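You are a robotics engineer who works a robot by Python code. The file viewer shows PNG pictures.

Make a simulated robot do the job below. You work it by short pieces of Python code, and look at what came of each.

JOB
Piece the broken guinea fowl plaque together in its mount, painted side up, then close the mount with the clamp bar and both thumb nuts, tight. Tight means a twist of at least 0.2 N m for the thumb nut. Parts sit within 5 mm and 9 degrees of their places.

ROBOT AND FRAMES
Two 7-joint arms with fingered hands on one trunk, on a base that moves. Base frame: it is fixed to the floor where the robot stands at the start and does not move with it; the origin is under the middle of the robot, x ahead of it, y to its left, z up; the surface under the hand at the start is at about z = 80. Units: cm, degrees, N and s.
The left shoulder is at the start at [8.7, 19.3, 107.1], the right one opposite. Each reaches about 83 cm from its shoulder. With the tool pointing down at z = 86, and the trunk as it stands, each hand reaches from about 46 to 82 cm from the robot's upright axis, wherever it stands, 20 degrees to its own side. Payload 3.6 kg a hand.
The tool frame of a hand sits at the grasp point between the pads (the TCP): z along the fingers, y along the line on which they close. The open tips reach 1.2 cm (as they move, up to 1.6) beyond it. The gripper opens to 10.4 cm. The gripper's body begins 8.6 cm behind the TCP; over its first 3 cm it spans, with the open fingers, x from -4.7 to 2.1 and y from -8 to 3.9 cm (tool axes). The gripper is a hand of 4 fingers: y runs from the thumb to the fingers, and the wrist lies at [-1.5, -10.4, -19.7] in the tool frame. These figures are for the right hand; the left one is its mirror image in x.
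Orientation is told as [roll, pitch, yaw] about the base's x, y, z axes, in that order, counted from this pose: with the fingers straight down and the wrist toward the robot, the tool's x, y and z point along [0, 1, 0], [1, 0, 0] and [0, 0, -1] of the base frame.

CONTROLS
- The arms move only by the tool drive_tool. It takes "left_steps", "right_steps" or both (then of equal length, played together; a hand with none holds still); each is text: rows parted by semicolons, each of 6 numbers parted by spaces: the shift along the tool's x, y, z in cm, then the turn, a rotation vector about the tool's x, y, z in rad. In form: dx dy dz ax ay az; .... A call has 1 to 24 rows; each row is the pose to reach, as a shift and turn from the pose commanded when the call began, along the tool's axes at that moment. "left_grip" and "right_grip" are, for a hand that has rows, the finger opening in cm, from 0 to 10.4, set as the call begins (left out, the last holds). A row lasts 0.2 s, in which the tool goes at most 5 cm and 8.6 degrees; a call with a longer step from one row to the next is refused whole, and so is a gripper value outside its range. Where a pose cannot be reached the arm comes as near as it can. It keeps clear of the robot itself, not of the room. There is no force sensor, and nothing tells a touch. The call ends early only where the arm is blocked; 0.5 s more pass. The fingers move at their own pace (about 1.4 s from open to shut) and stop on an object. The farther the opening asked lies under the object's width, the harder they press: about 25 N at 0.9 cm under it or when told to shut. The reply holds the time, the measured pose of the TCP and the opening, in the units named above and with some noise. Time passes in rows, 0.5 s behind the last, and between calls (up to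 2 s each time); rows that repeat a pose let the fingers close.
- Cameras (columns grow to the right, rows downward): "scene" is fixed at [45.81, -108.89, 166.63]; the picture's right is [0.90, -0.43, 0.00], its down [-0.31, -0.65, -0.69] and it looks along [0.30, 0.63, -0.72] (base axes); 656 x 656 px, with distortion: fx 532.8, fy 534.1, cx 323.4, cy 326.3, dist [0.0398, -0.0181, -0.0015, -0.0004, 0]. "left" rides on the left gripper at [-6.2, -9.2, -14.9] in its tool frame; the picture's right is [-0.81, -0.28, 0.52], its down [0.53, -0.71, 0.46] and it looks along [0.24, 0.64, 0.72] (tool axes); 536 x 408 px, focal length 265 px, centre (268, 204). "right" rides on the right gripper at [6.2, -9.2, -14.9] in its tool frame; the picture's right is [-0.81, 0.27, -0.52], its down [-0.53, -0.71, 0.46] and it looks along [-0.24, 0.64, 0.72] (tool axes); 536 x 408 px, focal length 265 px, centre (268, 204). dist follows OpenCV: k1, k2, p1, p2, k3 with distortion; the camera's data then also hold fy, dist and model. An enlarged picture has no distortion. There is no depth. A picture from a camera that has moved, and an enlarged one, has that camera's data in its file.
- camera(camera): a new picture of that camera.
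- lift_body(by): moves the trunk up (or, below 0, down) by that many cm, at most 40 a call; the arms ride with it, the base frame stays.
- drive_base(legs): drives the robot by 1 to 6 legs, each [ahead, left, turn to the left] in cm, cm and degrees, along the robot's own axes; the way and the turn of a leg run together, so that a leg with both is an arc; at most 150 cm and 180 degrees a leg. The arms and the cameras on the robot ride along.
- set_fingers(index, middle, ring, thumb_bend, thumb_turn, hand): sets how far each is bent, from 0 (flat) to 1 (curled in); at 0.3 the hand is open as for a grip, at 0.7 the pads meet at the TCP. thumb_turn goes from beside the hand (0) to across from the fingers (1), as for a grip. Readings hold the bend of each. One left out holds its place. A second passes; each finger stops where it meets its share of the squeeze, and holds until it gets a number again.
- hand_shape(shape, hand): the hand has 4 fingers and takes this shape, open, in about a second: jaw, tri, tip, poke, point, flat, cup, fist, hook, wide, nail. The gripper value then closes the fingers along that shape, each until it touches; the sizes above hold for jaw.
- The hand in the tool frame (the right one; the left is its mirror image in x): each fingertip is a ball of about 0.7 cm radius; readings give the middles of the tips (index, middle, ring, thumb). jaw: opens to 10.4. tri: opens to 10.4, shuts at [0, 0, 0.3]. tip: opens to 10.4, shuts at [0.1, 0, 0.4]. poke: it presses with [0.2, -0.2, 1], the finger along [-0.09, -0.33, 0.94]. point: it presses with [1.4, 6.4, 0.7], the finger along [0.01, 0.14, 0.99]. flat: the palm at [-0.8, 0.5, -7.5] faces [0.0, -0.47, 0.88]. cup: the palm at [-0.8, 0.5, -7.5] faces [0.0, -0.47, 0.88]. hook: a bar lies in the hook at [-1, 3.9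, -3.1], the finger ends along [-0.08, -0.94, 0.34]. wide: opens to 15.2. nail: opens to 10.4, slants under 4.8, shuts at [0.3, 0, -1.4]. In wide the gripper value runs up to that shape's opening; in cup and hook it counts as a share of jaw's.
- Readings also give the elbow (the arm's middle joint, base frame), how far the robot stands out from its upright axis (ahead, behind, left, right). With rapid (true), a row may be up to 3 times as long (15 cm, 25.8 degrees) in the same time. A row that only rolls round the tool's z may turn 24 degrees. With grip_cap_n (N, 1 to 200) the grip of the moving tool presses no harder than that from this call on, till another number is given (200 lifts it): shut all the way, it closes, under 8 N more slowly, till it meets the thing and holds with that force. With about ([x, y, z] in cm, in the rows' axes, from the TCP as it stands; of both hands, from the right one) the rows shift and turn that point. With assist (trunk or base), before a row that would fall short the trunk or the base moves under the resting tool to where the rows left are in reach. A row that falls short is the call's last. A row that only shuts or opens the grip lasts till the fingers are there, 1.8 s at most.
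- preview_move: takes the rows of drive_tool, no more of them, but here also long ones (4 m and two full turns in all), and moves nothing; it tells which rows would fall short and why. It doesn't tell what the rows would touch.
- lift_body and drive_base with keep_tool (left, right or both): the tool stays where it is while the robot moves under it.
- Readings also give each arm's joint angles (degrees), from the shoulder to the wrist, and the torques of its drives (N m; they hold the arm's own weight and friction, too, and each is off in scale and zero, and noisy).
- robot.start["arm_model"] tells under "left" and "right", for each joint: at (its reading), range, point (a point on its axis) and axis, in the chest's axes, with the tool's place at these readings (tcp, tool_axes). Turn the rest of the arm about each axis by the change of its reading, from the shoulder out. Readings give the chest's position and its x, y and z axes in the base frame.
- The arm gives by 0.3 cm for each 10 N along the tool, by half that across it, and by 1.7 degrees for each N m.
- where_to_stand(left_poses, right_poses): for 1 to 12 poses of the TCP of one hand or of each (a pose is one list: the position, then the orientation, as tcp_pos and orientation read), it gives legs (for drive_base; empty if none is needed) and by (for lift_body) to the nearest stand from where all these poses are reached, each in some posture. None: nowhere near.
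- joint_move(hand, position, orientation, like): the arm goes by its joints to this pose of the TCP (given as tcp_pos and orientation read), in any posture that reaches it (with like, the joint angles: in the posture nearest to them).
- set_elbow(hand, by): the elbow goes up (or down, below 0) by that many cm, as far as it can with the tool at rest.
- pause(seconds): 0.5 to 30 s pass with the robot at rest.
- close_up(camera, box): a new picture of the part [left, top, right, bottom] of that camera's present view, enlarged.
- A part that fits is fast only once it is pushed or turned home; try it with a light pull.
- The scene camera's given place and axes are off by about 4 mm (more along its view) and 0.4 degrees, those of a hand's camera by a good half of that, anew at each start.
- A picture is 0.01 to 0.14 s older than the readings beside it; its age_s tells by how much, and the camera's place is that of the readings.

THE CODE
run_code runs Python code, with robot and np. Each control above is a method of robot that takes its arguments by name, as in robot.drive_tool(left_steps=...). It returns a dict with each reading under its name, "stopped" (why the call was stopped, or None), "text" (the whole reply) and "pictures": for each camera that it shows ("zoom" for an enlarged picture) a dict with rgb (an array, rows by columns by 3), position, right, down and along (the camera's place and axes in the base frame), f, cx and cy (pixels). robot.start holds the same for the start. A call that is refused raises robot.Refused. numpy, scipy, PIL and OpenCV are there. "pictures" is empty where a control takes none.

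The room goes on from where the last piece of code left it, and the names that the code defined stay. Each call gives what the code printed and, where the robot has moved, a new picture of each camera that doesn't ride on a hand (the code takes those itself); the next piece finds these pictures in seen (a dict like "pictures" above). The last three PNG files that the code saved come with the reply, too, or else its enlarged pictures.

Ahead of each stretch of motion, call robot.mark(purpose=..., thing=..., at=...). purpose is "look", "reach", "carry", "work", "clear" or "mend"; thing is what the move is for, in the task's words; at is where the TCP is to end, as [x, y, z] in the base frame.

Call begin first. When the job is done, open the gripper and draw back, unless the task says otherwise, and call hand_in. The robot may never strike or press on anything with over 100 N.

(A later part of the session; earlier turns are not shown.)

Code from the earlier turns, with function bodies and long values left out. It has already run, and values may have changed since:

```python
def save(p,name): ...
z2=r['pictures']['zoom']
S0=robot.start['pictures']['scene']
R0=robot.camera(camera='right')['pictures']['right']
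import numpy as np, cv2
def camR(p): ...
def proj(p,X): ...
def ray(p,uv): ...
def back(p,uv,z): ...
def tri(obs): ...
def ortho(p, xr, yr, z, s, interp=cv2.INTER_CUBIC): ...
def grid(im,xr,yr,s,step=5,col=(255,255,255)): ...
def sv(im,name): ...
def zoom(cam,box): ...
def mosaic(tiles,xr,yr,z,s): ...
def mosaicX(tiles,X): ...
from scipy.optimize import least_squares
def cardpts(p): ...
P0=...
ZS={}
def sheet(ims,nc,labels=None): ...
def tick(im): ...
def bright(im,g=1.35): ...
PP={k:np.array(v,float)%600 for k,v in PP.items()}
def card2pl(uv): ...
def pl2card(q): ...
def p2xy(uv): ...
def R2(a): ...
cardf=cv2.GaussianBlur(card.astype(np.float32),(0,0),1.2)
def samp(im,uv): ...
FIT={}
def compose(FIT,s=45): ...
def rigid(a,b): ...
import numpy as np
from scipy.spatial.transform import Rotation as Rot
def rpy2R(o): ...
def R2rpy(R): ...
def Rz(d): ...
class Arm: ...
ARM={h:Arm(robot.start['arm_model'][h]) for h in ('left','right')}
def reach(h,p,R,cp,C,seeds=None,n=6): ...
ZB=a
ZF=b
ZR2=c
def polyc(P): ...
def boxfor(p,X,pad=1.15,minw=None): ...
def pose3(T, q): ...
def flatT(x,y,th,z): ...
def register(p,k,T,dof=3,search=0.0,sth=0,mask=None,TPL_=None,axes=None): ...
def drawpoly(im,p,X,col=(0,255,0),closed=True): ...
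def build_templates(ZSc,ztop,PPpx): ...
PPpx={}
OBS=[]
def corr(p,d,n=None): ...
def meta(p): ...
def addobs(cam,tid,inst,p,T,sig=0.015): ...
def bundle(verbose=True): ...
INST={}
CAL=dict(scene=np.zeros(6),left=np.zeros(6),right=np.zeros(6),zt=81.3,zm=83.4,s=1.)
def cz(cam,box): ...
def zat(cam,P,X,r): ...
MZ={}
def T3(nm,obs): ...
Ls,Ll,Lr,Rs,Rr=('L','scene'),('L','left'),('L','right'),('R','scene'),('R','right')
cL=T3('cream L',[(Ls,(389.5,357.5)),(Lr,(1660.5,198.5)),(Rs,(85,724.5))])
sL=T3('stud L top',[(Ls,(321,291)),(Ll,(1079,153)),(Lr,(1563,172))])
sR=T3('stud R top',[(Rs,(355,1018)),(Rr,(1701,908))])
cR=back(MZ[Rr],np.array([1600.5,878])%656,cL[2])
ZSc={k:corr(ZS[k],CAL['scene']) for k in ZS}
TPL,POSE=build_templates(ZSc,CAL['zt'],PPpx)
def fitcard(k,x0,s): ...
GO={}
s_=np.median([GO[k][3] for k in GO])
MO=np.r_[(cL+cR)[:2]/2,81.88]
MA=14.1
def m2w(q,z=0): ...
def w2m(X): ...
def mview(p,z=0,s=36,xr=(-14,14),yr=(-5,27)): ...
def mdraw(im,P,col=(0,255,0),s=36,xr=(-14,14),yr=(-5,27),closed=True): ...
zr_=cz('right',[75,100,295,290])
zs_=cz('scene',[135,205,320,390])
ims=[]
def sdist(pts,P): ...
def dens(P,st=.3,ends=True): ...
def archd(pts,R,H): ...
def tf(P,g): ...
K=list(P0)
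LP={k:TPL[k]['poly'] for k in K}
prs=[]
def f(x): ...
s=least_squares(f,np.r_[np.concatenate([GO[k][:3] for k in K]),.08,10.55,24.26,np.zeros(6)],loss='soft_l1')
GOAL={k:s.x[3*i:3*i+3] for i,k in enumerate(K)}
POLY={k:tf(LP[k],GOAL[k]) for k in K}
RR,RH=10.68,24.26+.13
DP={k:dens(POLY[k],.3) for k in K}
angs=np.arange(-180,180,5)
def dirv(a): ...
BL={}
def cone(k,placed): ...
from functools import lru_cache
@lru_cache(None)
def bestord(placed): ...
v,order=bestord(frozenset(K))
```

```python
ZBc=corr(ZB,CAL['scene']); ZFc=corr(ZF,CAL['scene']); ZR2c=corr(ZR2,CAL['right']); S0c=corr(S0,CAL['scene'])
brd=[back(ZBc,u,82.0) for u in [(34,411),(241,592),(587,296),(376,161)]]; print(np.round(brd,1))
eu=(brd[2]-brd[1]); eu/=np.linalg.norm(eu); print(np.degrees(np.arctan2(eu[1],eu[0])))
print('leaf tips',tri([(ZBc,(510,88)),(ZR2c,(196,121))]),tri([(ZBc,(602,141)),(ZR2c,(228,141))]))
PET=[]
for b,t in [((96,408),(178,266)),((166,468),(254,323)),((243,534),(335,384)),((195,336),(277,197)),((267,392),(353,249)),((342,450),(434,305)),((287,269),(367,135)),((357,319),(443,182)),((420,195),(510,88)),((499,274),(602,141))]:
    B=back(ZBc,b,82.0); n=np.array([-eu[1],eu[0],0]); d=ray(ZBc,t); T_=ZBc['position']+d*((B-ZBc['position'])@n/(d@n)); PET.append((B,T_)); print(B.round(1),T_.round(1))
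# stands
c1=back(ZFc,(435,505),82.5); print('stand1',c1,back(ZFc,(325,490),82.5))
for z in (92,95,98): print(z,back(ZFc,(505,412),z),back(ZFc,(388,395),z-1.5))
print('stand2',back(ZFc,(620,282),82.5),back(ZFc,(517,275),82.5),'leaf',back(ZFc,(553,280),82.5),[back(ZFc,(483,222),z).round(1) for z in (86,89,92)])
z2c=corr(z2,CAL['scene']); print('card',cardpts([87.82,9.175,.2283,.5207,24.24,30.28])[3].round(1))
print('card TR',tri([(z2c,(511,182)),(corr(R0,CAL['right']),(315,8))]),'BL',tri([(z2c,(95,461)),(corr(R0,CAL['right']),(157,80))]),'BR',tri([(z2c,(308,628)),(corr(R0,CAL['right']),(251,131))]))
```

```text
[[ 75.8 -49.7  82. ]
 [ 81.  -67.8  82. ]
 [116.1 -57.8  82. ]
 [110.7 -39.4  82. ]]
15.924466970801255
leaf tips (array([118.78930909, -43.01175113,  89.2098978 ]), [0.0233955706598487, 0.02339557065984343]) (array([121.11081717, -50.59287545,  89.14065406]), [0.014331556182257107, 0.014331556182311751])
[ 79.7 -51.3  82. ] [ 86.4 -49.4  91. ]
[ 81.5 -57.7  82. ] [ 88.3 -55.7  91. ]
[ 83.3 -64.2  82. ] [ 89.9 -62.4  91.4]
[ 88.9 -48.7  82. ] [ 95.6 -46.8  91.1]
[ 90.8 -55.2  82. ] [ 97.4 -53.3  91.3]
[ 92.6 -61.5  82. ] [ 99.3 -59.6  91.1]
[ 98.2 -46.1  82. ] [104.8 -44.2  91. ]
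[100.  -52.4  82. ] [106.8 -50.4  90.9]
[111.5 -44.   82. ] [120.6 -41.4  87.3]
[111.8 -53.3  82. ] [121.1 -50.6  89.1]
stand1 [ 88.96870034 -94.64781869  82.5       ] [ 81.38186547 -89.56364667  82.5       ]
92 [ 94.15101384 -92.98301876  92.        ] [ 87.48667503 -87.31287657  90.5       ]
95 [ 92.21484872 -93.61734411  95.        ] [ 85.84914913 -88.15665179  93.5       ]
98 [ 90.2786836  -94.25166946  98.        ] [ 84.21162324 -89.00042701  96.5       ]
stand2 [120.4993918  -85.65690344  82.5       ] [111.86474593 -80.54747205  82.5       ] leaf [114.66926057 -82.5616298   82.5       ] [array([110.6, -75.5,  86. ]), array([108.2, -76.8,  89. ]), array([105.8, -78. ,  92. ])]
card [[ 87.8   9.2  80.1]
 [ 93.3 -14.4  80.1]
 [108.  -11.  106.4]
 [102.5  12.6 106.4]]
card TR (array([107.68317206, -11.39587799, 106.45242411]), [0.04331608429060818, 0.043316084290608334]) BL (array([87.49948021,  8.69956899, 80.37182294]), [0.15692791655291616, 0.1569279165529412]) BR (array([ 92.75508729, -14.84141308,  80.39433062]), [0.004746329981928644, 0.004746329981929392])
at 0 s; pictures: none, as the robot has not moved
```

```python
open('grasp.py','w').write('''
def touch(Pt,x,side,r=.7):
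    """Pt: dense outline in tool xy; ball on line x coming from side (+1: from +y). returns centre y and normal angle"""
    dx=Pt[:,0]-x; m=np.abs(dx)<r*.98
    if not m.any(): return None,90.
    y=side*Pt[m,1]+np.sqrt(r*r-dx[m]**2); i=y.argmax()
    return side*y[i],np.degrees(np.arcsin(-dx[m][i]/r))
def gaxes(a): a=np.radians(a); d=np.array([np.cos(a),np.sin(a)]); return np.array([-d[1],d[0]]),d
def grasps(k,hand):
    mir=1 if hand=='right' else -1; D=dens(LP[k],.03); out=[]
    for a in range(-180,180,5):
        ex,ey=gaxes(a); Pt=np.stack([D@ex,D@ey],-1); best=None
        xs=np.round(np.arange(-2.4,2.41,.1),1)
        TT={x:touch(Pt,x,-1) for x in xs}; TF={x:touch(Pt,x,1) for x in xs}
        for o in np.round(np.arange(-.8,.81,.1),1):
            wa=0
            for e in (-.3,0,.3):
                t=TT[round(o+e,1)]; i=TF[round(o+e+.6*mir,1)]; m=TF[round(o+e-1.1*mir,1)]
                wa=max(wa,abs(t[1]),abs(i[1])*.85,abs(m[1])*.85,abs(i[1]+m[1])/2)
            t=TT[o]; i=TF[round(o+.6*mir,1)]; m=TF[round(o-1.1*mir,1)]
            if None in (t[0],i[0],m[0]): continue
            c=wa+10*abs(o-.15*mir)
            if best is None or c<best['c']:
                yc=(t[0]+(i[0]+m[0])/2)/2
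                best=dict(a=a,c=c,ang=wa,o=o,p=o*ex+yc*ey,w=(i[0]+m[0])/2-t[0]-1.4,wmax=2*(max(i[0],m[0])-yc)-1.4,di=i[0]-m[0])
        if best: out.append(best)
    return out
''')
exec(open('grasp.py').read())
GR={(k,h):grasps(k,h) for k in K for h in ('right','left')}
def ang(T): return np.degrees(np.arctan2(T[0][1,0],T[0][0,0]))
def wrap(a): return (a+180)%360-180
for k in order:
    rot=wrap(MA-90+np.degrees(GOAL[k][2])-ang(POSE[k]))
    g=[x for x in GR[k,'right'] if x['c']<25]
    print(k,'rot %.0f'%rot,' '.join('%d(%.0f)'%(wrap(x['a']-90),x['c']) for x in g))
```

```text
7 rot -70 130(20) 135(15) 140(10) 145(9) 150(14) 155(18) 160(23) -135(24) -130(23) -50(22) -45(15) -40(12) -35(9) -30(15) -25(21) -20(25)
14 rot -150 150(23) 155(19) 160(17) 165(17) 170(15) 175(15) -180(20) -175(23) -145(25) -90(24) -20(21) -15(17) -10(14) -5(18) 0(22) 20(21) 25(21) 30(22) 35(23) 40(23)
11 rot -175 -140(24) -135(20) -130(18) -125(13) -120(10) -115(10) -110(11) -105(13) -100(16) -95(18) -90(23) 35(24) 40(23) 45(22) 50(19) 55(13) 60(10) 65(6) 70(10) 75(14) 80(18) 85(22)
12 rot 41 90(22) 135(25) 140(22) 145(18) 150(15) 155(11) 160(7) 165(11) 170(12) 175(9) -180(15) -175(21) -170(22) -115(24) -110(18) -105(14) -100(14) -95(19) -90(23) -40(20) -35(17) -30(16) -25(12) -20(8) -15(6) -10(11) -5(15) 0(17) 5(20) 10(24) 70(22) 75(17) 80(12) 85(17)
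3 rot -69 135(20) 140(14) 145(8) 150(8) 155(9) 160(15) 165(20) 170(24) -130(23) -125(23) -120(19) -115(14) -110(11) -105(16) -100(19) -95(25) -65(24) -50(23) -45(18) -40(13) -35(7) -30(10) -25(15) -20(19) -15(21) -10(24) 50(24) 55(19) 60(17) 65(14) 70(15) 75(18) 80(22)
6 rot -123 90(19) 95(13) 100(12) 105(17) 110(21) 160(23) 165(11) 170(13) 175(15) -180(13) -175(12) -170(14) -165(18) -160(23) -95(23) -90(18) -85(12) -80(11) -75(17) -70(22) -15(15) -10(11) -5(13) 0(17) 5(21) 10(24) 15(22) 85(24)
2 rot -2 90(13) 95(15) 100(22) -170(22) -165(16) -160(9) -155(10) -150(14) -145(12) -140(17) -105(24) -100(20) -95(15) -90(10) -85(14) -80(18) -75(22) -10(24) -5(21) 75(25) 80(20) 85(16)
17 rot 166 140(24) 145(17) 150(12) 155(14) 160(19) 165(22) -155(24) -150(20) -145(15) -140(11) -135(12) -130(17) -125(24) -120(23) -115(18) -110(19) -105(23) -40(22) -35(16) -30(11) -25(15) -20(17) -15(19) -10(20) 30(20) 35(17) 40(20) 45(21) 55(23) 60(23) 65(22) 70(18) 75(19) 80(23)
10 rot 11 90(18) 95(24) -175(21) -170(16) -165(18) -160(23) -110(21) -105(18) -100(15) -95(13) -90(19) -85(24) -70(24) -65(20) -60(21) 0(22) 5(18) 10(14) 15(11) 70(21) 75(16) 80(17) 85(16)
15 rot -71 140(22) 145(17) 150(19) 155(22) -125(22) -120(18) -115(17) -110(19) -40(21) -35(16) -30(15) -25(20) -20(23) 60(22) 65(17) 70(19) 75(24)
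16 rot -131 100(22) 105(20) 135(23) 140(23) 145(20) 150(19) 155(17) 160(22) -175(22) -170(19) -165(23) -110(13) -105(18) -100(22) -55(24) -50(24) -40(22) -35(17) -30(13) -25(17) -20(24) 5(21) 10(18) 15(23) 25(21) 30(19) 35(20) 40(22)
4 rot -171 90(17) 95(17) 100(19) 105(21) 155(24) 160(18) 165(12) 170(8) 175(9) -180(13) -175(16) -170(19) -165(20) -160(22) -110(21) -105(15) -100(11) -95(6) -90(10) -85(15) -80(21) -75(24) -15(24) -10(20) -5(17) 0(15) 5(9) 10(13) 15(20) 70(21) 75(16) 80(14) 85(17)
8 rot -41 150(23) 155(18) 160(14) 165(13) 170(17) 175(23) -125(24) -120(20) -115(15) -110(17) -105(21) -35(25) -30(22) -25(17) -20(12) -15(12) -10(20) -5(24) 55(23) 60(18) 65(13) 70(11) 75(12) 80(16) 85(21)
9 rot -102 100(17) 105(19) 110(22) 160(21) 165(17) 170(10) 175(7) -180(13) -175(18) -170(23) -115(25) -110(20) -105(21) -100(24) -95(17) -90(10) -85(8) -80(12) -75(17) -70(21) -25(25) -20(20) -15(15) -10(10) -5(7) 0(12) 5(17) 10(22) 65(24) 70(21) 75(19) 80(22)
5 rot 13 90(23) 105(24) 165(23) 170(19) 175(14) -180(9) -175(10) -170(16) -165(24) -115(24) -110(21) -105(16) -100(12) -95(18) -90(23) -15(23) -10(18) -5(13) 0(8) 5(10) 10(14) 15(19) 20(23) 65(25) 70(20) 75(15) 80(14) 85(19)
1 rot 144 90(19) 95(22) 100(23) 155(25) 160(20) 165(15) 170(10) 175(10) -180(19) -175(23) -115(20) -110(17) -105(13) -100(13) -95(9) -90(12) -85(16) -80(21) -20(21) -15(16) -10(11) -5(11) 0(16) 5(22) 55(23) 60(19) 65(13) 70(9) 75(7) 80(12) 85(16)
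13 rot -115 90(12) 95(17) 100(20) 155(25) 160(20) 165(15) 170(10) 175(16) -180(21) -105(23) -100(17) -95(14) -90(18) -85(25) -25(24) -20(20) -15(16) -10(16) -5(18) 0(21) 5(25) 75(22) 80(18) 85(13)
at 0 s; pictures: none, as the robot has not moved
```

```python
open('mot.py','w').write('''
HD=16.1
def uv2w(u,v): return (Rz(HD)@[u,v,0])[:2]
def w2uv(X): return (np.asarray(X,float)[:2])@Rz(HD)[:2,:2]
def upd(r):
    global ST
    if 'time' in r: ST=r; LOG.append({k:v for k,v in r.items() if k not in('pictures','text')})
    if r.get('stopped'): print('STOPPED:',r['stopped'],r['text'][:600])
    return r
def tcp(h): return np.array(ST[h+'_tcp_pos'],float),np.array(ST[h+'_orientation'],float)
def base(): return np.array(ST['robot x, y, heading'],float)
def chest(b=None):
    C=np.array(ST['chest axes'],float).T; cp=np.array(ST['chest position'],float); C=Rot.from_matrix(C).as_matrix()
    if b is None: return cp,C
    return carry(cp,base(),b),Rz(b[2]-base()[2])@C
def carry(p,b0,b1): return Rz(b1[2]-b0[2])@(np.asarray(p,float)-[b0[0],b0[1],0])+[b1[0],b1[1],0]
def curve(pts,rad=6.):
    pts=[np.asarray(p,float) for p in pts]; out=[pts[0]]
    for i in range(1,len(pts)-1):
        a,b,c=pts[i-1:i+2]; la,lc=np.linalg.norm(b-a),np.linalg.norm(c-b)
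        if la<1e-6 or lc<1e-6: continue
        ra=min(rad,la*(.7 if i==1 else .5)); rc=min(rad,lc*(.7 if i==len(pts)-2 else .5)); p0=b+(a-b)*ra/la; p1=b+(c-b)*rc/lc
        for t in np.linspace(0,1,12): out.append((1-t)**2*p0+2*t*(1-t)*b+t*t*p1)
    out.append(pts[-1]); out=np.array(out); s=np.r_[0,np.cumsum(np.linalg.norm(np.diff(out,axis=0),axis=1)+1e-9)]
    t=np.linspace(0,s[-1],300); return np.stack([np.interp(t,s,out[:,i]) for i in range(3)],-1),t
def path(p0,o0,pts,o1,v=4.2,w=8.0,rad=6.,hold=(0,0),ramp=2.,nmin=2):
    """rows of (pos,rpy); the turn runs between hold[0] cm after the start and hold[1] cm before the end"""
    P,s=curve([p0]+list(pts),rad); L=s[-1]; a,b=hold
    if a+b>.7*L: f=.7*L/(a+b+1e-9); a,b=a*f,b*f
    u=np.clip((s-a)/max(L-a-b,1e-9),0,1) if L>1e-3 else np.linspace(0,1,300)
    u=.5*u+.5*u*u*(3-2*u) if a+b>0 else u
    O=np.asarray(o0,float)+u[:,None]*(np.asarray(o1,float)-o0)
    m=np.r_[0,np.cumsum(np.maximum(np.diff(s)/v,np.linalg.norm(np.diff(O,axis=0),axis=1)/w)+1e-9)]
    for N in range(nmin,200):
        c=np.arange(N)+.5; sp=np.minimum(1,np.minimum(c,N-c)/ramp)
        if sp.sum()>=m[-1]: break
    t=np.cumsum(sp)/sp.sum()*m[-1]
    return [(np.array([np.interp(x,m,P[:,i]) for i in range(3)]),np.array([np.interp(x,m,O[:,i]) for i in range(3)])) for x in t]
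def rows2txt(p0,o0,rows):
    R0_=rpy2R(o0); out=[]; last=np.zeros(3)
    for p,o in rows:
        w=Rot.from_matrix(R0_.T@rpy2R(o)).as_rotvec(); n=np.linalg.norm(w)
        if n>1e-6:
            w2=w-2*np.pi*w/n
            if np.linalg.norm(w2-last)<np.linalg.norm(w-last): w=w2
        last=w; out.append(' '.join('%.4f'%x for x in np.r_[R0_.T@(p-p0),w]))
    return '; '.join(out)
def run(h,p0,o0,rows,grip=None,cap=None,check=True):
    r=None; nch=-(-len(rows)//24); sz=-(-len(rows)//nch)
    for i in range(0,len(rows),sz):
        ch=rows[i:i+sz]; kw={h+'_steps':rows2txt(p0,o0,ch)}
        if check:
            t=robot.preview_move(**kw)['text']
            if not t.startswith('every row'): raise RuntimeError(t)
        if grip is not None and i==0: kw[h+'_grip']=round(float(grip),2)
        if cap is not None and i==0: kw['grip_cap_n']=cap
        r=upd(robot.drive_tool(**kw)); p0,o0=ch[-1]
        if r['stopped']: raise RuntimeError('stopped')
    AIM[h]=(np.array(p0),np.array(o0)); return r
def cur(h,meas=True):
    p,o=tcp(h)
    if h in AIM:
        o[2]=AIM[h][1][2]+wrap(o[2]-AIM[h][1][2])
        if not meas: return AIM[h][0].copy(),AIM[h][1].copy()
    return p,o
def move(h,pts,o1,grip=None,cap=None,meas=True,**kw):
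    p0,o0=cur(h,meas); rows=path(p0,o0,pts,o0 if o1 is None else o1,**kw); run(h,p0,o0,rows,grip,cap); show(h); return rows
def show(h):
    p,o=cur(h); e=p-AIM[h][0] if h in AIM else p*0; eo=o-AIM[h][1] if h in AIM else p*0
    print('t=%.1f'%ST['time'],h,p.round(2),o.round(1),'err',e.round(2),eo.round(1),'open',ST[h+'_opening'],'q',np.round(ST[h+'_joint angles']).astype(int),'elb',np.round(ST[h+'_elbow']))
def gobase(b,keep=None,via=()):
    b0=base(); legs=[]; c=b0
    for t in list(via)+[b]:
        d=Rz(-c[2])@np.r_[np.array(t[:2])-c[:2],0]; th=np.radians(t[2]-c[2])
        if abs(th)>1e-4: V=np.array([[np.sin(th),np.cos(th)-1],[1-np.cos(th),np.sin(th)]])/th; d=np.linalg.solve(V,d[:2])
        legs.append([round(float(d[0]),2),round(float(d[1]),2),round(float(t[2]-c[2]),2)]); c=np.array(t,float)
    r=upd(robot.drive_base(legs=legs,**({'keep_tool':keep} if keep else {}))); b1=base()
    for h in list(AIM):
        if keep not in (h,'both'): AIM[h]=(carry(AIM[h][0],b0,b1),AIM[h][1]+[0,0,b1[2]-b0[2]])
    print('t=%.1f base'%ST['time'],b1,'uv',w2uv(b1).round(1),'aim',np.round(b,1)); return r
def stn(u,v,hd=HD): return np.r_[uv2w(u,v),hd]
def segd(P,a,b):
    e=b-a; t=np.clip((P-a)@e/(e@e),0,1); return np.linalg.norm(P-a-t[:,None]*e,axis=1)
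def cyld(P,c,r,zt): 
    a=np.hypot(P[:,0]-c[0],P[:,1]-c[1])-r; b=P[:,2]-zt; return np.where((a>0)&(b>0),np.hypot(a,b),np.maximum(a,b))
CARD=np.array([[87.5,8.7,80],[92.8,-14.8,80],[107.7,-11.4,106.5],[102.3,12.1,106.5]])
def obsd(P):
    d={}
    d['petal']=np.min([segd(P,B+(T-B)*.25,B+(T-B)*.85)-(1.9 if i<8 else 2.6) for i,(B,T) in enumerate(PET)],0)
    q=P[:,:2]@Rz(HD)[:2,:2]; a=np.maximum(np.abs(q[:,0]-77.2)-18.3,np.abs(q[:,1]+78.3)-9.6); b=P[:,2]-82; d['board']=np.where((a>0)&(b>0),np.hypot(a,b),np.maximum(a,b))
    d['stand']=np.min([cyld(P,(89,-94.6),9.3,83),np.maximum(cyld(P,(89.3,-94.5),7.8,102),93-P[:,2]),cyld(P,(120.5,-85.7),10.2,83),np.maximum(cyld(P,(120.5,-85.7),14,122),96-P[:,2]),segd(P,np.array([114,-82,83.5]),np.array([108,-77,90.]))-2.3,segd(P,np.array([122,-78,83.]),np.array([124,-74,95.]))-3],0)
    o=CARD[0]; e1=CARD[1]-o; e2=CARD[3]-o; a=np.clip((P-o)@e1/(e1@e1),0,1); b=np.clip((P-o)@e2/(e2@e2),0,1)
    d['card']=np.minimum(np.linalg.norm(P-o-a[:,None]*e1-b[:,None]*e2,axis=1)-.3,segd(P,np.array([102,0,80.]),np.array([102,0,100.]))-3)
    return d
def handsph(h,w):
    y=w/2+.7; S=[]
    for x in (.6,-1.1): S+=[(x,y,.7,.8),(x,y+.5,-1.3,.9),(x,y*.7+2.2,-3.6,1),(x,y*.35+2.2,-6,1)]
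    S+=[(-2.9,2.5,-3.5,1.8),(0,-y,.7,.8),(0,-y-.2,-1.6,1.1),(0,-y*.6-2,-4.5,1.4),(0,-4,-8,2.2),(-1.2,1,-9,3.5),(-1.2,-3,-12,3.8),(-1.5,-6.5,-15,4.2),(6.2,-9.2,-14.9,2.5),(-1.5,-10.4,-19.7,6)]
    S=np.array(S,float)
    if h=='left': S[:,0]*=-1
    return S
def clearance(h,p,R,w,J=None,held=False):
    S=handsph(h,w); P=S[:,:3]@R.T+p; r=S[:,3]
    if held:
        Q=np.array([[0,0,1],[2.5,0,1],[-2.5,0,1],[2,2,1],[-2,2,1],[2,-2,1],[-2,-2,1.]])@R.T+p; P=np.vstack([P,Q]); r=np.r_[r,np.full(7,1.3)]
    if J is not None:
        Q=np.array([J[3]+(J[5]-J[3])*t for t in (0,.25,.5,.75)]+[(J[3]+J[1])/2]); P=np.vstack([P,Q]); r=np.r_[r,6,5.5,5.5,5,6]
    d=obsd(P); out={k:(v-r).min() for k,v in d.items()}
    if J is not None: out['table']=(P[-5:,2]-r[-5:]-84).min()
    k=min(out,key=out.get); return out[k],k
def simrows(h,q,rows,b,w=7,held=False,center=4.):
    A=ARM[h]; cp,C=chest(b); mg=99; cl=(99,''); tr=0
    for p,o in rows:
        R=rpy2R(o); q1,e=A.ik(C.T@(p-cp),C.T@R,q,it=25,margin=1.,center=center)
        if e>.15: return None
        tr+=np.abs(q1-q).max(); 
        if np.abs(q1-q).max()>45: return None
        q=q1; mg=min(mg,(q-A.rng[:,0]).min(),(A.rng[:,1]-q).min(),q[3]-25)
        J=A.fk(q)[2]@C.T+cp; c=clearance(h,p,R,w,J,held)
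        if c[0]<cl[0]: cl=c
    return q,mg,cl,tr
''')
exec(open('mot.py').read())
ST=robot.start; LOG=[]; AIM={}
for k in order: print(k,w2uv(POSE[k][1]).round(1),'->',w2uv(m2w(GOAL[k][:2])).round(1))
# continuous yaw range of the right arm from its present posture
q0=np.array(ST['right_joint angles']); p0,o0=tcp('right')
for x,y in [(38,-30),(42,-10),(45,-30),(50,0),(50,-15),(50,-35),(55,-15),(60,0),(60,-15),(60,-35),(65,-20)]:
    out=[]
    yy=0 if x>45 else 40
    r=simrows('right',q0,path(p0,o0,[[x,y,83]],[0,0,yy],v=6,w=12),None)
    if r is None: print(x,y,'no'); continue
    for sg in (-1,1):
        q=r[0]; yaw=yy; good=None
        while abs(yaw)<260:
            rr=simrows('right',q,[(np.array([x,y,83.]),np.array([0,0,yaw+sg*10.]))],None)
            if rr is None: break
            yaw+=sg*10; q=rr[0]
            if rr[1]>5: good=yaw
        out.append((yaw,good,q.round().astype(int).tolist()))
    print((x,y),r[0].round().astype(int),out)
```

```text
7 [ 50.3 -58.2] -> [ 68.2 -37.5]
14 [ 56.6 -96.1] -> [ 70.2 -31. ]
11 [ 87.2 -62.9] -> [ 66.6 -24.9]
12 [100.9 -65.3] -> [ 65.1 -29.6]
3 [79.2 -7.3] -> [ 64.5 -34.6]
6 [ 61.1 -55.4] -> [ 59.5 -23.2]
2 [63.  1.] -> [ 60.4 -27.5]
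17 [ 96.9 -96.6] -> [ 60.  -32.5]
10 [100.8 -51. ] -> [ 62.1 -39.6]
15 [ 74. -98.] -> [ 57.6 -35.9]
16 [ 87.  -95.2] -> [ 55.5 -29.2]
4 [91.8 -7.4] -> [ 56. -40.]
8 [ 76.8 -58.4] -> [ 53.6 -34.9]
9 [ 89.2 -52.6] -> [ 50.6 -39.3]
5 [ 49.9 -10.3] -> [ 52.6 -23.3]
1 [51.1  5.2] -> [ 50.9 -28. ]
13 [ 49.3 -74. ] -> [ 50.3 -33.3]
(38, -30) [  5  65  34 133  83 -70 -13] [(20, 30, [1, 64, 36, 141, 67, -70, 14]), (230, 220, [-24, 132, 41, 120, 104, -96, -171])]
(42, -10) [-24 129  44 139  49 -39  66] [(20, None, [-30, 132, 50, 143, 43, -58, 91]), (160, 140, [-46, 146, 68, 96, 133, -83, -108])]
(45, -30) [  4  93  20 121  94 -43 -11] [(-120, -100, [-20, 146, 31, 107, 107, -86, 171]), (220, 200, [-49, 131, 73, 99, 98, -114, -171])]
50 0 no
(50, -15) [-27 134  47 129  50 -58  97] [(-60, -20, [-55, 146, 81, 115, 63, -110, 138]), (150, 130, [-51, 146, 73, 75, 132, -92, -114])]
(50, -35) [  0 103  20 119  62 -44  51] [(-140, -120, [-30, 144, 36, 82, 112, -95, 169]), (190, 180, [-42, 138, 55, 68, 116, -107, -170])]
(55, -15) [-30 138  49 117  55 -54  90] [(-50, -10, [-55, 146, 81, 107, 57, -102, 122]), (120, 110, [-52, 144, 74, 67, 136, -80, -97])]
60 0 no
(60, -15) [-33 142  51 105  60 -49  82] [(-30, None, [-44, 146, 67, 101, 59, -78, 105]), (100, 80, [-56, 146, 80, 59, 132, -75, -83])]
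(60, -35) [-22 121  35  96  77 -33  45] [(-110, -80, [-47, 146, 64, 64, 81, -102, 137]), (90, 90, [-56, 138, 76, 34, 138, -89, -102])]
(65, -20) [-35 141  50  91  70 -42  66] [(-40, None, [-50, 146, 74, 86, 58, -80, 99]), (80, 70, [-57, 146, 81, 48, 131, -70, -75])]
at 0 s; pictures: none, as the robot has not moved
```

```python
for h in ARM:
    x,R,P,A=ARM[h].fk(np.zeros(7)); print(h); print(P.round(2)); print(A.round(3)); print(x.round(2),R.round(3))
```

```text
left
[[  2.    12.46   0.  ]
 [  2.    19.26   0.  ]
 [  2.    19.26  -9.36]
 [  4.91  19.26 -31.2 ]
 [  1.99  19.27 -40.42]
 [  1.98  19.27 -60.01]
 [  1.98  19.27 -65.5 ]]
[[ 0. -1.  0.]
 [ 1.  0. -0.]
 [ 0. -0.  1.]
 [-0. -1. -0.]
 [ 0. -0.  1.]
 [-0. -1. -0.]
 [ 0. -0.  1.]]
[ -1.55  17.77 -82.04] [[ 0.     0.799 -0.602]
 [ 1.    -0.     0.   ]
 [ 0.    -0.602 -0.799]]
right
[[  2.   -12.46   0.  ]
 [  2.   -19.26   0.  ]
 [  2.   -19.26  -9.35]
 [  4.92 -19.26 -31.2 ]
 [  2.01 -19.26 -40.41]
 [  2.01 -19.26 -60.  ]
 [  2.01 -19.25 -65.5 ]]
[[ 0. -1.  0.]
 [-1.  0. -0.]
 [ 0.  0. -1.]
 [ 0. -1. -0.]
 [ 0.  0. -1.]
 [ 0. -1.  0.]
 [ 0. -0. -1.]]
[ -1.51 -17.76 -82.04] [[-0.     0.799 -0.602]
 [ 1.     0.    -0.   ]
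 [-0.    -0.602 -0.799]]
at 0 s; pictures: none, as the robot has not moved
```

```python
open('aik.py','w').write('''
import warnings; warnings.filterwarnings('ignore')
PSI=np.radians(np.arange(-180,180,4.))
UA=np.array([2.91,0,-31.2]); FA=np.array([-2.91,0,-28.8])
Z0={h:ARM[h].fk(np.zeros(7)) for h in ARM}
def Ry_(a): return np.array([[np.cos(a),0,np.sin(a)],[0,1,0],[-np.sin(a),0,np.cos(a)]])
_q4=np.radians(np.linspace(11.2,179,600)); _d4=np.array([np.linalg.norm(UA+Ry_(-a)@FA) for a in _q4])
def aik(h,p,R,cpC,psi=None):
    """all postures: q[branch(4),psi,7], margin, elbow, wrist (base frame); psi 0 = elbow straight down, + = outward"""
    psi=PSI if psi is None else psi
    cp,C=cpC; sg=1 if h=='left' else -1; x0,Rt,P,_=Z0[h]; pl=C.T@(p-cp); Rw=C.T@R@Rt.T
    Wc=pl+Rw@(P[5]-x0); Sh=P[1]; d=Wc-Sh; L=np.linalg.norm(d)
    if L>_d4[0]: return None
    q4=np.interp(-L,-_d4,_q4); v=UA+Ry_(-q4)@FA; n=d/L; v/=np.linalg.norm(v)
    e=UA-v*(UA@v); e/=np.linalg.norm(e); F0=np.stack([v,e,np.cross(v,e)],1)
    dn=C.T@[0,0,-1.]; dn=dn-n*(dn@n); dn/=np.linalg.norm(dn); ow=np.cross(n,dn)*sg
    E=np.cos(psi)[:,None]*dn+np.sin(psi)[:,None]*ow; F=np.stack([np.tile(n,(len(psi),1)),E,np.cross(n,E)],2); Rs=F@F0.T
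    a=Rot.from_matrix(Rs).as_euler('YXZ',degrees=True); s1=np.stack([-a[:,0],sg*a[:,1],sg*a[:,2]],1); s2=np.stack([wrap(s1[:,0]+180),wrap(180-s1[:,1]),wrap(s1[:,2]+180)],1)
    Rr=np.transpose(Rs@Ry_(-q4),(0,2,1))@Rw; b=Rot.from_matrix(Rr).as_euler('ZYZ',degrees=True)
    w1=np.stack([sg*b[:,0],-b[:,1],sg*b[:,2]],1); w2=np.stack([wrap(w1[:,0]+180),-w1[:,1],wrap(w1[:,2]+180)],1)
    q=np.array([np.c_[s,np.full(len(psi),np.degrees(q4)),w] for s in (s1,s2) for w in (w1,w2)])
    rg=ARM[h].rng; mg=np.minimum(q-rg[:,0],rg[:,1]-q).min(-1)
    return q,mg,(Sh+Rs@UA)@C.T+cp,C@Wc+cp
''')
exec(open('aik.py').read())
cpC=chest()
p0,o0=tcp('right'); q,mg,E,Wc=aik('right',p0,rpy2R(o0),cpC); i=np.linalg.norm(E-ST['right_elbow'],axis=1).argmin(); print(np.degrees(PSI[i]),q[:,i].round(1),E[i])
yaws=np.arange(-150,211,20)
print('          ',' '.join('%9d'%y for y in yaws))
for x,y in [(38,-30),(42,-10),(45,-30),(50,0),(50,-15),(50,-35),(55,-15),(60,0),(60,-15),(60,-35),(65,-20)]:
  for br in range(4):
    row=[]
    for yaw in yaws:
        r=aik('right',np.array([x,y,83.]),rpy2R([0,0,yaw]),cpC)
        if r is None: row.append('        .'); continue
        q,mg,E,Wc=r; ok=(mg[br]>2)&(E[:,2]>92)&(PSI>0)
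        row.append('%3d-%3d/%d'%(round(np.degrees(PSI[ok].min())),round(np.degrees(PSI[ok].max())),min(9,mg[br][ok].max()//4)) if ok.any() else '        .')
    if any('/' in r for r in row): print('%3d %3d b%d'%(x,y,br),' '.join(row))
```

```text
104-140/1         .         .         .         .         .  80-148/1  84-160/3  92-160/5  96-132/7  96-136/8  96-144/7  92-152/7  92-148/5  96-144/4 100-140/3
 38 -30 b3 100-140/4 104-136/3 104-136/4 104-140/2         .         .         .         .         . 108-160/1  84-160/3  92-160/5  96-160/7  96-160/8  96-156/8  92-152/7  92-148/5  96-144/4 100-140/4
 42 -10 b0  92-148/5 100-144/3 104-124/1         . 104-152/1 100-148/3  92-148/1         .         .  64-124/0  64-120/2  64-120/3  60-124/5  60-128/8  56-132/9  56-136/8  72-140/7  84-144/6  92-148/5
 42 -10 b1  92-148/5 100-152/5 104-152/5 104-156/5 104-152/5 100-148/3  92-148/1         .         .  64-124/0  64-120/2         .  60-124/5  60-128/8  56-132/9  56-136/8  72-140/7  84-144/6  92-148/5
 42 -10 b2         .         .         .         .         .         .         .         .         .  92-132/0  92-136/2  92-140/3  92-132/5  92-132/4  88-124/3  88-112/1         .         .         .
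 42 -10 b3         .         .         .         .         .         .         .         .         .  92-132/0  92-136/2 128-140/2  92-136/5  92-132/4  88-124/3  88-112/1         .         .         .
 45 -30 b0 104-120/1         . 104-128/1 100-124/3  92-120/4  76-116/2  64-108/1  64-100/2  64- 92/3  60- 92/4  60- 96/6  56-104/9  56-112/9  52-116/8  68-124/6  80-124/5  92-128/4 100-128/3 104-120/1
 45 -30 b1 104-132/3 104-128/3 104-128/3 100-124/3  92-120/4  76-116/2  64-108/1  64-100/2  64- 92/3         .  60- 96/5  56-104/9  56-112/9  52-116/8  68-124/6  80-124/5  92-128/4 100-128/3 104-132/3
 45 -30 b2 104-120/1         . 104-132/1 100-136/3  92-140/4  92-144/2  96-148/1  96-152/2  96-156/3  96-156/4  96-160/6  96-160/9  96-132/7  92-132/6  92-140/6  92-144/5  92-140/3 100-136/3 104-120/1
 45 -30 b3 104-132/2 104-132/2 104-132/3 100-136/3  92-140/4  92-144/2  96-148/1  96-152/2  96-144/3 116-156/3  96-160/6  96-160/9  96-160/9  92-156/7  92-152/6  92-144/5  92-140/3 100-136/3 104-132/2
 50   0 b0 108-148/2 112-116/0 148-156/1 108-160/2 100-164/4  96-164/6  84-160/6  60-156/6  60-152/6  60-144/6  60-140/7  56-140/9  52-132/9  48-128/9  40-128/9  52-132/7  72-136/5  92-148/4 108-148/2
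 50   0 b1 108-148/3 112-152/3 108-156/3 108-160/4 100-164/5  96-164/6  84-160/6  60-156/6  60-152/6  60-144/6  60-140/7 128-140/2  52-140/8  48-140/9  40-144/9  52-144/7  72-148/5  92-148/4 108-148/3
 50   0 b2         .         .         .         .         .         .         .         .         .         .  88-104/1  88-104/1         .         .         .         .         .         .         .
 50   0 b3         .         .         .         .         .         .         .         .         .         .  88-104/1         .         .         .         .         .         .         .         .
 50 -15 b0 104-136/2         . 140-144/0 104-148/2 100-144/5  88-144/6  72-136/4  64-132/3  64-124/3  60-120/4  60-120/6  56-124/8  56-128/9  48-128/9  52-132/8  68-136/6  84-140/5  96-140/4 104-136/2
 50 -15 b1 104-144/4 108-144/4 108-144/4 104-148/5 100-144/5  88-144/6  72-136/4  64-132/3  64-124/3  60-120/4         .  56-124/6  56-128/9  48-132/9  52-136/8  68-136/6  84-140/5  96-140/4 104-144/4
 50 -15 b2         .         .         .         .         .  88-104/1  88-116/2  92-128/3  92-136/3  92-140/4  92-140/6  92-136/5  92-132/5  88-128/3  88-120/2  88- 92/0         .         .         .
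 50 -15 b3         .         .         .         .         .  88-104/1  88-116/2  92-128/3  92-136/3  92-140/4 140-140/0  92-140/5  92-136/5  88-132/3  88-120/2  88- 92/0         .         .         .
 50 -35 b0         . 104-132/1 100-128/3  92-124/4  80-120/5  60-112/5  60-108/5  60-100/5  60-100/7  56-100/8  56-104/9  48-112/9  40-120/8  56-124/6  76-128/5  92-132/3 104-132/2 108-112/0         .
 50 -35 b1 108-132/3 104-132/3 100-128/3  92-124/4  80-120/5  60-112/5  60-108/5  60-100/5  60-100/5  56- 72/1  56-104/8  48-112/9  40-120/9  56-124/7  76-128/5  92-132/3 104-132/2 108-132/2 108-132/3
 50 -35 b2         . 104-132/1 100-136/3  92-140/4  92-144/6  92-148/5  96-152/5  96-156/5  96-160/7  96-160/8  96-164/9  96-164/7  92-128/6  92-132/5  92-140/4  92-144/3 104-136/2 108-112/0         .
 50 -35 b3 108-132/2 104-132/2 100-136/3  92-140/4  92-144/6  92-148/5  96-152/5  96-156/5  96-160/7 104-160/6  96-164/9  96-164/9  92-164/7  92-160/6  92-152/4  92-144/3 104-136/2 108-132/1 108-132/2
 55 -15 b0         . 144-144/0 108-144/2 100-144/4  92-144/5  80-144/6  60-140/7  60-132/6  60-128/6  60-128/7  56-128/9  52-128/9  48-128/9  36-128/9  52-132/6  72-136/4  96-140/3 108-144/2         .
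 55 -15 b1 112-144/2 112-144/3 108-144/4 100-144/4  92-144/5  80-144/6  60-140/7  60-132/6  60-128/6  60-128/7 128-128/0  52-128/7  48-132/9  36-136/9  52-140/7  72-140/5  96-140/3 108-144/2 112-144/2
 55 -15 b2         .         .         .         .         .         .  88-112/1  88-124/3  92-132/4  92-136/5  92-136/5  92-132/4  88-128/3  88-120/1         .         .         .         .         .
 55 -15 b3         .         .         .         .         .         .  88-112/1  88-124/3  92-132/4  92-136/5 128-136/1  92-136/4  88-132/3  88-120/1         .         .         .         .         .
 60   0 b0         .         .         .  96-148/2  88-152/4  76-152/6  48-152/7  52-152/9  52-148/9  52-144/9  48-144/9  44-136/9  24-128/9   4-124/8         .         .         .         .         .
 60   0 b1         .         .         .  96-148/2  88-152/4  76-152/6  56-152/7  52-152/9  52-148/9  52-144/9  84-144/1  44-140/6  24-144/9   4-144/8         .         .         .         .         .
 60 -15 b0         . 116-144/2 104-144/3  96-144/4  88-144/6  68-144/6  56-140/8  56-136/9  56-132/9  56-132/9  52-132/9  44-132/9  28-128/9  28-128/7  52-132/4         .         .         .         .
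 60 -15 b1         . 116-144/2 104-144/3  96-144/4  88-144/6  68-144/6  56-140/8  56-136/9  56-132/9  56-132/5  52-132/3  44-132/9  28-136/9  28-140/8  52-140/4         .         .         .         .
 60 -15 b2         .         .         .         .         .         .  88-104/0  88-120/2  88-128/3  92-132/3  88-132/3  88-128/2  88-112/1         .         .         .         .         .         .
 60 -15 b3         .         .         .         .         .         .  88-104/0  88-120/2  88-128/3  92-132/3  88-132/2  88-128/2  88-112/1         .         .         .         .         .         .
 60 -35 b0         . 104-140/3  92-136/4  80-132/5  56-132/6  52-124/8  56-120/9  52-120/9  52-116/9  48-120/9  36-124/9   4-124/9  20-128/6         .         .         .         .         .         .
 60 -35 b1         . 104-140/3  92-136/4  80-132/5  56-132/6  52-124/8  56-120/9  52-120/9  64-116/3  48-120/3  36-124/9   4-132/9  20-136/7         .         .         .         .         .         .
 60 -35 b2         .         .  92-104/0  88-124/2  88-132/3  92-140/5  92-148/6  92-152/7  92-152/7  92-156/7  92-160/6  92-124/4  84-128/2         .         .         .         .         .         .
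 60 -35 b3         .         .  92-104/0  88-124/2  88-132/3  92-140/5  92-148/6  92-152/7  92-156/3  92-156/5  92-160/6  92-156/4  84-144/2         .         .         .         .         .         .
 65 -20 b0         .         .  88-144/3  80-144/5  64-140/6  44-140/7  48-136/9  52-132/9  48-132/9  44-132/9  36-132/9   4-128/9   4-124/8         .         .         .         .         .         .
 65 -20 b1         .         .  88-144/3  80-144/5  64-140/6  56-140/7  48-136/9  52-132/9  48-132/9         .  36-132/7   4-136/9   4-140/8         .         .         .         .         .         .
 65 -20 b2         .         .         .         .         .         .  88-108/1  88-124/2  88-128/3  88-132/3  88-132/2  88-116/1         .         .         .         .         .         .         .
 65 -20 b3         .         .         .         .         .         .  88-108/1  88-124/2  88-128/3         .  88-132/2  88-116/1         .         .         .         .         .         .         .
at 0 s; pictures: none, as the robot has not moved
```

```python
open('plan.py','w').write('''
PS2=np.radians(np.arange(20,160,5.))
def dp(h,segs,q0=None,w=7):
    """segs: list of (rows, base or None, held). Best posture sequence."""
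    cost=None; hist=[]; Qp=None
    if q0 is not None: Qp=np.array([q0],float); cost=np.zeros(1)
    rg=ARM[h].rng
    for rows,b,held in segs:
        cc=chest(b)
        for p,o in rows:
            r=aik(h,p,rpy2R(o),cc,PS2)
            if r is None: return None
            q,mg,E,Wc=r; mg=np.minimum(mg,q[...,3]-20); ok=(mg>1)&(E[None,:,2]>90); Q=q[ok]
            if len(Q)==0: return None
            bi,pi=np.nonzero(ok); c=20/(mg[ok]+1)**1.5*3+((np.degrees(PS2[pi])-88)/40)**2*.5+np.maximum(0,98-E[pi,2])*.2
            if Qp is None: cost=c; arg=None
            else:
                D=np.abs(Q[:,None]-Qp[None]); dm=D.max(-1); T=cost[None]+(D*D).sum(-1)/400+np.where(dm>42,1e6,0); arg=T.argmin(1); cost=T.min(1)+c
                if cost.min()>1e5: return None
            hist.append((Q,arg,mg[ok],E[pi],Wc,p,o,held,cc,np.degrees(PS2[pi]))); Qp=Q
    i=cost.argmin(); tot=cost[i]; qs=[]; mm=99; cl=(99,''); ps=[]
    for Q,arg,mg,E,Wc,p,o,held,cc,psi in hist[::-1]:
        qs.append(Q[i]); mm=min(mm,mg[i]); ps.append(psi[i]); J=np.zeros((7,3)); J[3]=E[i]; J[5]=Wc; J[1]=cc[1]@Z0[h][2][1]+cc[0]
        c=clearance(h,p,rpy2R(o),w,J,held)
        if c[0]<cl[0]: cl=c
        if arg is not None: i=arg[i]
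    return dict(cost=tot,q=np.array(qs[::-1]),margin=mm,clear=cl,psi=np.array(ps[::-1]))
def goalT(k,off=(0,0)): 
    g=GOAL[k]; return (Rz(MA-90+np.degrees(g[2])),m2w(g[:2]+off,TH))
def gpose(T,g,dz=GZ if 'GZ' in globals() else .4):
    """TCP pose for grasp g on a shard lying at T (top face)"""
    p=pose3(T,g['p']); p[2]=T[1][2]+dz; return p,wrap(ang(T)+g['a'])
def getg(k,h,rel): return [g for g in GR[k,h] if wrap(g['a']-90-rel)==0][0]
''')
TH=1.4; GZ=.4
exec(open('plan.py').read())
k=7; h='right'; g=getg(7,h,-35); print(g)
pp,yp=gpose(POSE[k],g); pq,yq=gpose(goalT(k,(-1.2,-1.7)),g); print(pp,yp,pq,yq)
for u,v in [(4,-27),(6,-27),(8,-27),(6,-22),(10,-22)]:
    b=stn(u,v); up=np.array([0,0,8.])
    rows=[(pp+up,np.array([0,0,yp]))]+path(pp+up,[0,0,yp],[pp],[0,0,yp])+path(pp,[0,0,yp],[pp+up,pq+up*.7,pq],[0,0,yq],hold=(2,2))
    r=dp(h,[(rows,b,True)]); print(u,v,r and (round(r['cost'],1),round(r['margin']),r['clear'],r['q'][0].round(),r['q'][-1].round(),r['psi'][[0,-1]]))
```

```text
{'a': 55, 'c': np.float64(9.28831207074219), 'ang': np.float64(5.78831207074219), 'o': np.float64(0.5), 'p': array([-0.37457376,  0.33677663]), 'w': np.float64(4.186979854671378), 'wmax': np.float64(4.328348806393636), 'di': np.float64(0.14136895172225827)}
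[ 64.15045378 -41.64005799  81.67705689] 49.9211909204796 [ 74.17928775 -15.96269518  83.68      ] -20.385766948255537
4 -27 (np.float64(21.0), 20, (np.float64(7.526292787228399), 'board'), array([ 52.,  84.,  -9., 121.,  90., -64.,  -2.]), array([124.,  22., -97.,  87.,  54., -92., 103.]), array([80., 95.]))
6 -27 (np.float64(24.6), 15, (np.float64(7.526292787228399), 'board'), array([ 48., 101., -15., 125., 100., -46.,  -3.]), array([ 128.,   23., -102.,   93.,   58.,  -91.,  108.]), array([100., 100.]))
8 -27 (np.float64(27.6), 11, (np.float64(7.526292787228399), 'board'), array([ 64., 103., -31., 128., 100., -45.,  -3.]), array([ 133.,   24., -107.,   98.,   61.,  -89.,  114.]), array([100., 105.]))
6 -22 (np.float64(21.6), 19, (np.float64(7.526292787228399), 'board'), array([ 55., 106., -27., 118., 113., -43., -20.]), array([125.,  32., -97.,  97.,  53., -91., 103.]), array([105.,  95.]))
10 -22 (np.float64(29.0), 11, (np.float64(7.526292787228399), 'board'), array([ 99., 105., -64., 125., 106., -51., -17.]), array([ 130.,   35., -103.,  107.,   56.,  -92.,  111.]), array([ 95., 100.]))
at 0 s; pictures: none, as the robot has not moved
```

```python
b=stn(4,-24)
robot.mark(purpose='reach',thing='plaque shard (upper right arch)',at=[round(float(x),1) for x in pp])
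gobase(b)
upd(robot.hand_shape(shape='tri',hand='right')); print(ST['text'])
up=np.array([0,0,8.])
rows=[(pp+up,np.array([0,0,yp]))]+path(pp+up,[0,0,yp],[pp],[0,0,yp])+path(pp,[0,0,yp],[pp+up,pq+up*.7,pq],[0,0,yq],hold=(2,2))
r=dp(h,[(rows,None,True)]); ql=r['q'][0]; print(ql)
def jsim(h,q1,n=10):
    q0=np.array(ST[h+'_joint angles']); cp,C=chest()
    for t in np.linspace(0,1,n):
        x,R,P,A=ARM[h].fk(q0+t*(q1-q0)); print((C@x+cp).round(1),R2rpy(C@R).round(),(C@P[3]+cp).round(),clearance(h,C@x+cp,C@R,10,P@C.T+cp))
jsim(h,ql)
```

```text
t=2.9 base [ 10.65 -21.62  15.9 ] uv [  4.2 -23.7] aim [ 10.5 -21.9  16.1]
time: 3.8
left_tcp_pos: [45.54, 10.63, 104.29]
left_orientation: [0.0, 0.0, 16.0]
left_opening: 10.36
left_shape: jaw
left_bend: [0.3, 0.3, 0.3, 0.3, 0.97]
left_fingertips: [[-0.55, 5.74, 0.29], [0.99, 5.89, 0.43], [2.8, 6.03, -0.07], [-0.04, -5.9, 0.15]]
left_joint angles: [111.6, 56.9, -33.2, 133.3, 79.1, -115.2, 61.1]
left_joint torques: [10.38, 3.0, 4.03, -1.3, -0.57, 0.43, 0.07]
left_elbow: [24.38, 28.41, 105.69]
right_tcp_pos: [58.93, -26.52, 108.71]
right_orientation: [0.0, -0.1, 15.8]
right_opening: 10.2
right_shape: tri
right_bend: [0.31, 0.3, 0.93, 0.3, 0.97]
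right_fingertips: [[0.81, 5.82, 0.27], [-0.91, 5.94, 0.35], [-2.47, -0.68, -5.2], [-0.05, -6.02, 0.24]]
right_joint angles: [20.8, 131.4, 44.6, 123.2, 104.9, -65.9, 61.2]
right_joint torques: [5.73, 6.65, 3.99, -3.93, -0.75, 0.24, 0.1]
right_elbow: [36.98, -57.01, 127.97]
trunk travel left (down, up): [-30.0, 23.6]
robot x, y, heading: [10.66, -21.64, 15.9]
stands out: [52.8, 28.4, 52.1, 48.8]
chest position: [17.18, -19.88, 108.17]
chest axes: [[0.7946, 0.2276, -0.5628], [-0.2754, 0.9613, 0.0], [0.541, 0.155, 0.8266]]
[ 32.82686911  83.98565066  10.23038325 115.91080191  94.25994754
 -63.9699897   -9.61384761]
[ 58.8 -26.6 108.7] [-0. -0. 16.] [ 37. -57. 128.] (np.float64(27.584955745824487), 'table')
[ 60.2 -29.5 108.1] [-0.  0. 18.] [ 37. -59. 126.] (np.float64(26.55989497713732), 'table')
[ 61.4 -32.3 107. ] [-1.  0. 21.] [ 37. -61. 124.] (np.float64(25.42874709940689), 'table')
[ 62.4 -34.8 105.4] [-1.  1. 24.] [ 36. -63. 121.] (np.float64(24.202634979584047), 'table')
[ 63.1 -37.1 103.5] [-1.  1. 27.] [ 36. -64. 119.] (np.float64(22.81094045517612), 'petal')
[ 63.7 -39.  101.2] [-1.  1. 31.] [ 36. -66. 116.] (np.float64(20.547014041570648), 'petal')
[ 64.1 -40.4  98.6] [-0.  1. 35.] [ 36. -66. 113.] (np.float64(18.693986604885776), 'petal')
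[ 64.3 -41.4  95.8] [-0.  1. 40.] [ 36. -67. 110.] (np.float64(17.140089866816993), 'board')
[ 64.3 -41.8  92.8] [-0.  1. 45.] [ 35. -67. 107.] (np.float64(15.184124286297878), 'board')
[ 64.2 -41.6  89.7] [ 0.  0. 50.] [ 35. -67. 104.] (np.float64(13.113982573733768), 'board')
at 4 s; pictures: scene
```

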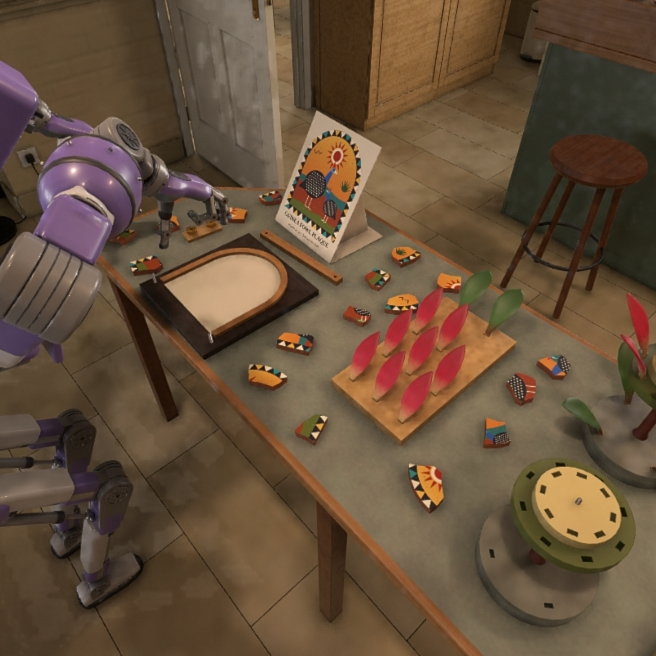

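```python
open('obs.py','w').write('''
def pic(cam):
    return corr(robot.camera(camera=cam)['pictures'][cam],CAL[cam])
def inview(P,X,m=4):
    if ((X-P['position'])@P['along']).min()<3: return False
    uv=proj(P,X); h,w=P['rgb'].shape[:2]; return (uv>m).all() and (uv[:,0]<w-m).all() and (uv[:,1]<h-m).all()
def handmask(cam,P):
    """points hidden from camera P by the fingers or palm of a hand (rough spheres)"""
    def m(X):
        ok=np.ones(len(X),bool); d=X-P['position']; L=np.linalg.norm(d,axis=1); d=d/L[:,None]
        for h in ('left','right'):
            p,o=tcp(h); R=rpy2R(o); tp=np.array(ST[h+'_fingertips'],float); mir=1 if h=='right' else -1
            ch=[]
            t=tp[3]; ch+=[(t,t+[0,-.3,-2.2],.85),(t+[0,-.3,-2.2],np.array([0,t[1]*.55-2,-5.2]),1.15),(np.array([0,t[1]*.55-2,-5.2]),np.array([0,-4,-9.5]),1.6)]
            for t in tp[:3]:
                if t[2]>-2: ch+=[(t,t+[0,.4,-2.2],.8),(t+[0,.4,-2.2],np.array([t[0],t[1]*.6+2.5,-4.2]),.9)]
            ch+=[(np.array([-1.2*mir,1,-9]),np.array([-1.5*mir,-7,-15.5]),3.0)]
            for a,b,r in ch:
                for s in np.linspace(0,1,6):
                    c=R@(a+s*(b-a))+p-P['position']; al=d@c; ok&=~((np.linalg.norm(c-al[:,None]*d,axis=1)<r)&(al>0)&(al<L))
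        return ok
    return m
def see(cam,k,T,dof=6,search=.4,sth=0,P=None,pad=1.25):
    P=P or pic(cam); X=pose3(T,LP[k]); z=cz(cam,boxfor(P,X,pad)); mk=handmask(cam,z)
    if mk(pose3(T,TPL[k]['q'])).mean()<.25: return None
    T1,e,fr=register(z,k,T,dof,search=search,sth=sth,mask=mk); im=z['rgb'].copy(); drawpoly(im,z,pose3(T1,LP[k]))
    cv2.putText(im,'%s %d'%(cam,k),(4,22),0,.7,(0,255,255),2)
    return dict(T=T1,e=e,fr=fr,z=z,im=cv2.resize(im,(536,408)) if cam!='scene' else np.pad(cv2.resize(im,(408,408)),((0,0),(64,64),(0,0))))
def inst(k): return (k,WHERE[k],VER[k])
def survey(cam,ks=None,maxd=75,minfr=.7,quiet=False):
    P=pic(cam); ims=[]; out=[]
    for k in (ks or K):
        if WHERE[k]=='h': continue
        T=POSE[k]
        if not inview(P,pose3(T,LP[k])) or (cam!='scene' and np.linalg.norm(T[1]-P['position'])>maxd): continue
        try: s=see(cam,k,T,P=P)
        except Exception as ex: continue
        if s is None: continue
        good=s['fr']>minfr and s['e']<5 and s['T'][0][2,2]>.997
        if good: addobs(cam,ST['time'],inst(k),s['z'],s['T']); ims.append(s['im'])
        d=back(s['z'],proj(s['z'],s['T'][1]),T[1][2])-T[1]
        out.append('%d%s(%.2f,%.2f,dz%.2f,%.1f|%.2f)'%(k,'' if good else '?',d[0],d[1],s['T'][1][2]-T[1][2],wrap(ang(s['T'])-ang(T)),s['fr']))
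    if not quiet: print(cam,' '.join(out))
    return ims
def refresh(verbose=True):
    bundle(verbose)
    for k in K:
        if inst(k) in INST: a=INST[inst(k)]; POSE[k]=flatT(a[0],a[1],a[2],CAL['zt'] if WHERE[k]=='t' else CAL['zm'])
''')
exec(open('obs.py').read())
WHERE={k:'t' for k in K}; VER={k:0 for k in K}
# redo the stored observations with the rebuilt templates
BOBS=[]; INST={}; CAL['s']=1.
for k in P0: addobs('scene',0,(k,'t',0),ZSc[k],POSE[k])
for cam,tid,k,z,T in OBS:
    zc=corr(z,CAL[cam]); T,e,fr=register(zc,k,POSE[k],6,search=.4)
    if fr>.85: addobs(cam,tid,(k,'t',0),zc,T)
survey('left'); survey('right')
print(robot.joint_move.__doc__)
upd(robot.joint_move(hand='right',position=[round(float(x),2) for x in pp+up],orientation=[0,0,round(float(yp),1)],like=[round(float(x),1) for x in ql]))
AIM['right']=(pp+up,np.array([0,0,yp])); show('right')
ims=survey('right'); refresh(); sv(pic('right')['rgb'],'a.png'); sv(sheet(ims[:6],3),'b.png')
```

```text
left 1(-0.17,-0.06,dz-0.01,0.2|0.78) 2(-0.18,-0.04,dz0.02,0.2|0.99) 3(-0.22,-0.04,dz-0.10,0.3|1.00) 4?(-0.26,-0.02,dz-0.14,0.0|0.95) 5(-0.12,-0.08,dz-0.12,0.1|1.00)
right 3(-0.28,-0.05,dz0.02,0.1|1.00) 4(-0.31,-0.07,dz0.00,0.1|0.99) 6?(-0.23,0.03,dz-1.68,1.2|0.42) 8?(-0.43,1.18,dz-18.85,-63.1|0.41) 11?(0.62,1.11,dz-16.60,-39.9|0.43)
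None
t=6.0 right [ 64.12 -41.69  89.67] [-0.1 -0.1 50. ] err [-0.03 -0.05 -0.01] [-0.1 -0.1  0.1] open 10.2 q [ 32  82  11 116  93 -65 -10] elb [ 35. -67. 104.]
right 6?(-0.04,0.02,dz0.09,0.1|0.64) 7(-0.08,0.00,dz0.06,0.0|0.88)
scene [-0.079 -0.45  -0.104  0.293  0.135 -0.208] +- [0.21 0.15 0.29 0.02 0.08 0.08]
left [ 0.058  0.043  0.125 -0.103  0.128 -0.249] +- [0.13 0.14 0.14 0.08 0.1  0.09]
right [ 0.189 -0.035  0.102 -0.081 -0.099 -0.004] +- [0.12 0.12 0.14 0.08 0.07 0.09]
zt,zm,s [81.4335 83.4     0.995 ] [0.178 2.    0.003] rms 0.15 worst 0.3 noise rms [0.021 0.019 0.016 0.012 0.023 0.031]
at 6 s; pictures: scene, a.png, b.png
```

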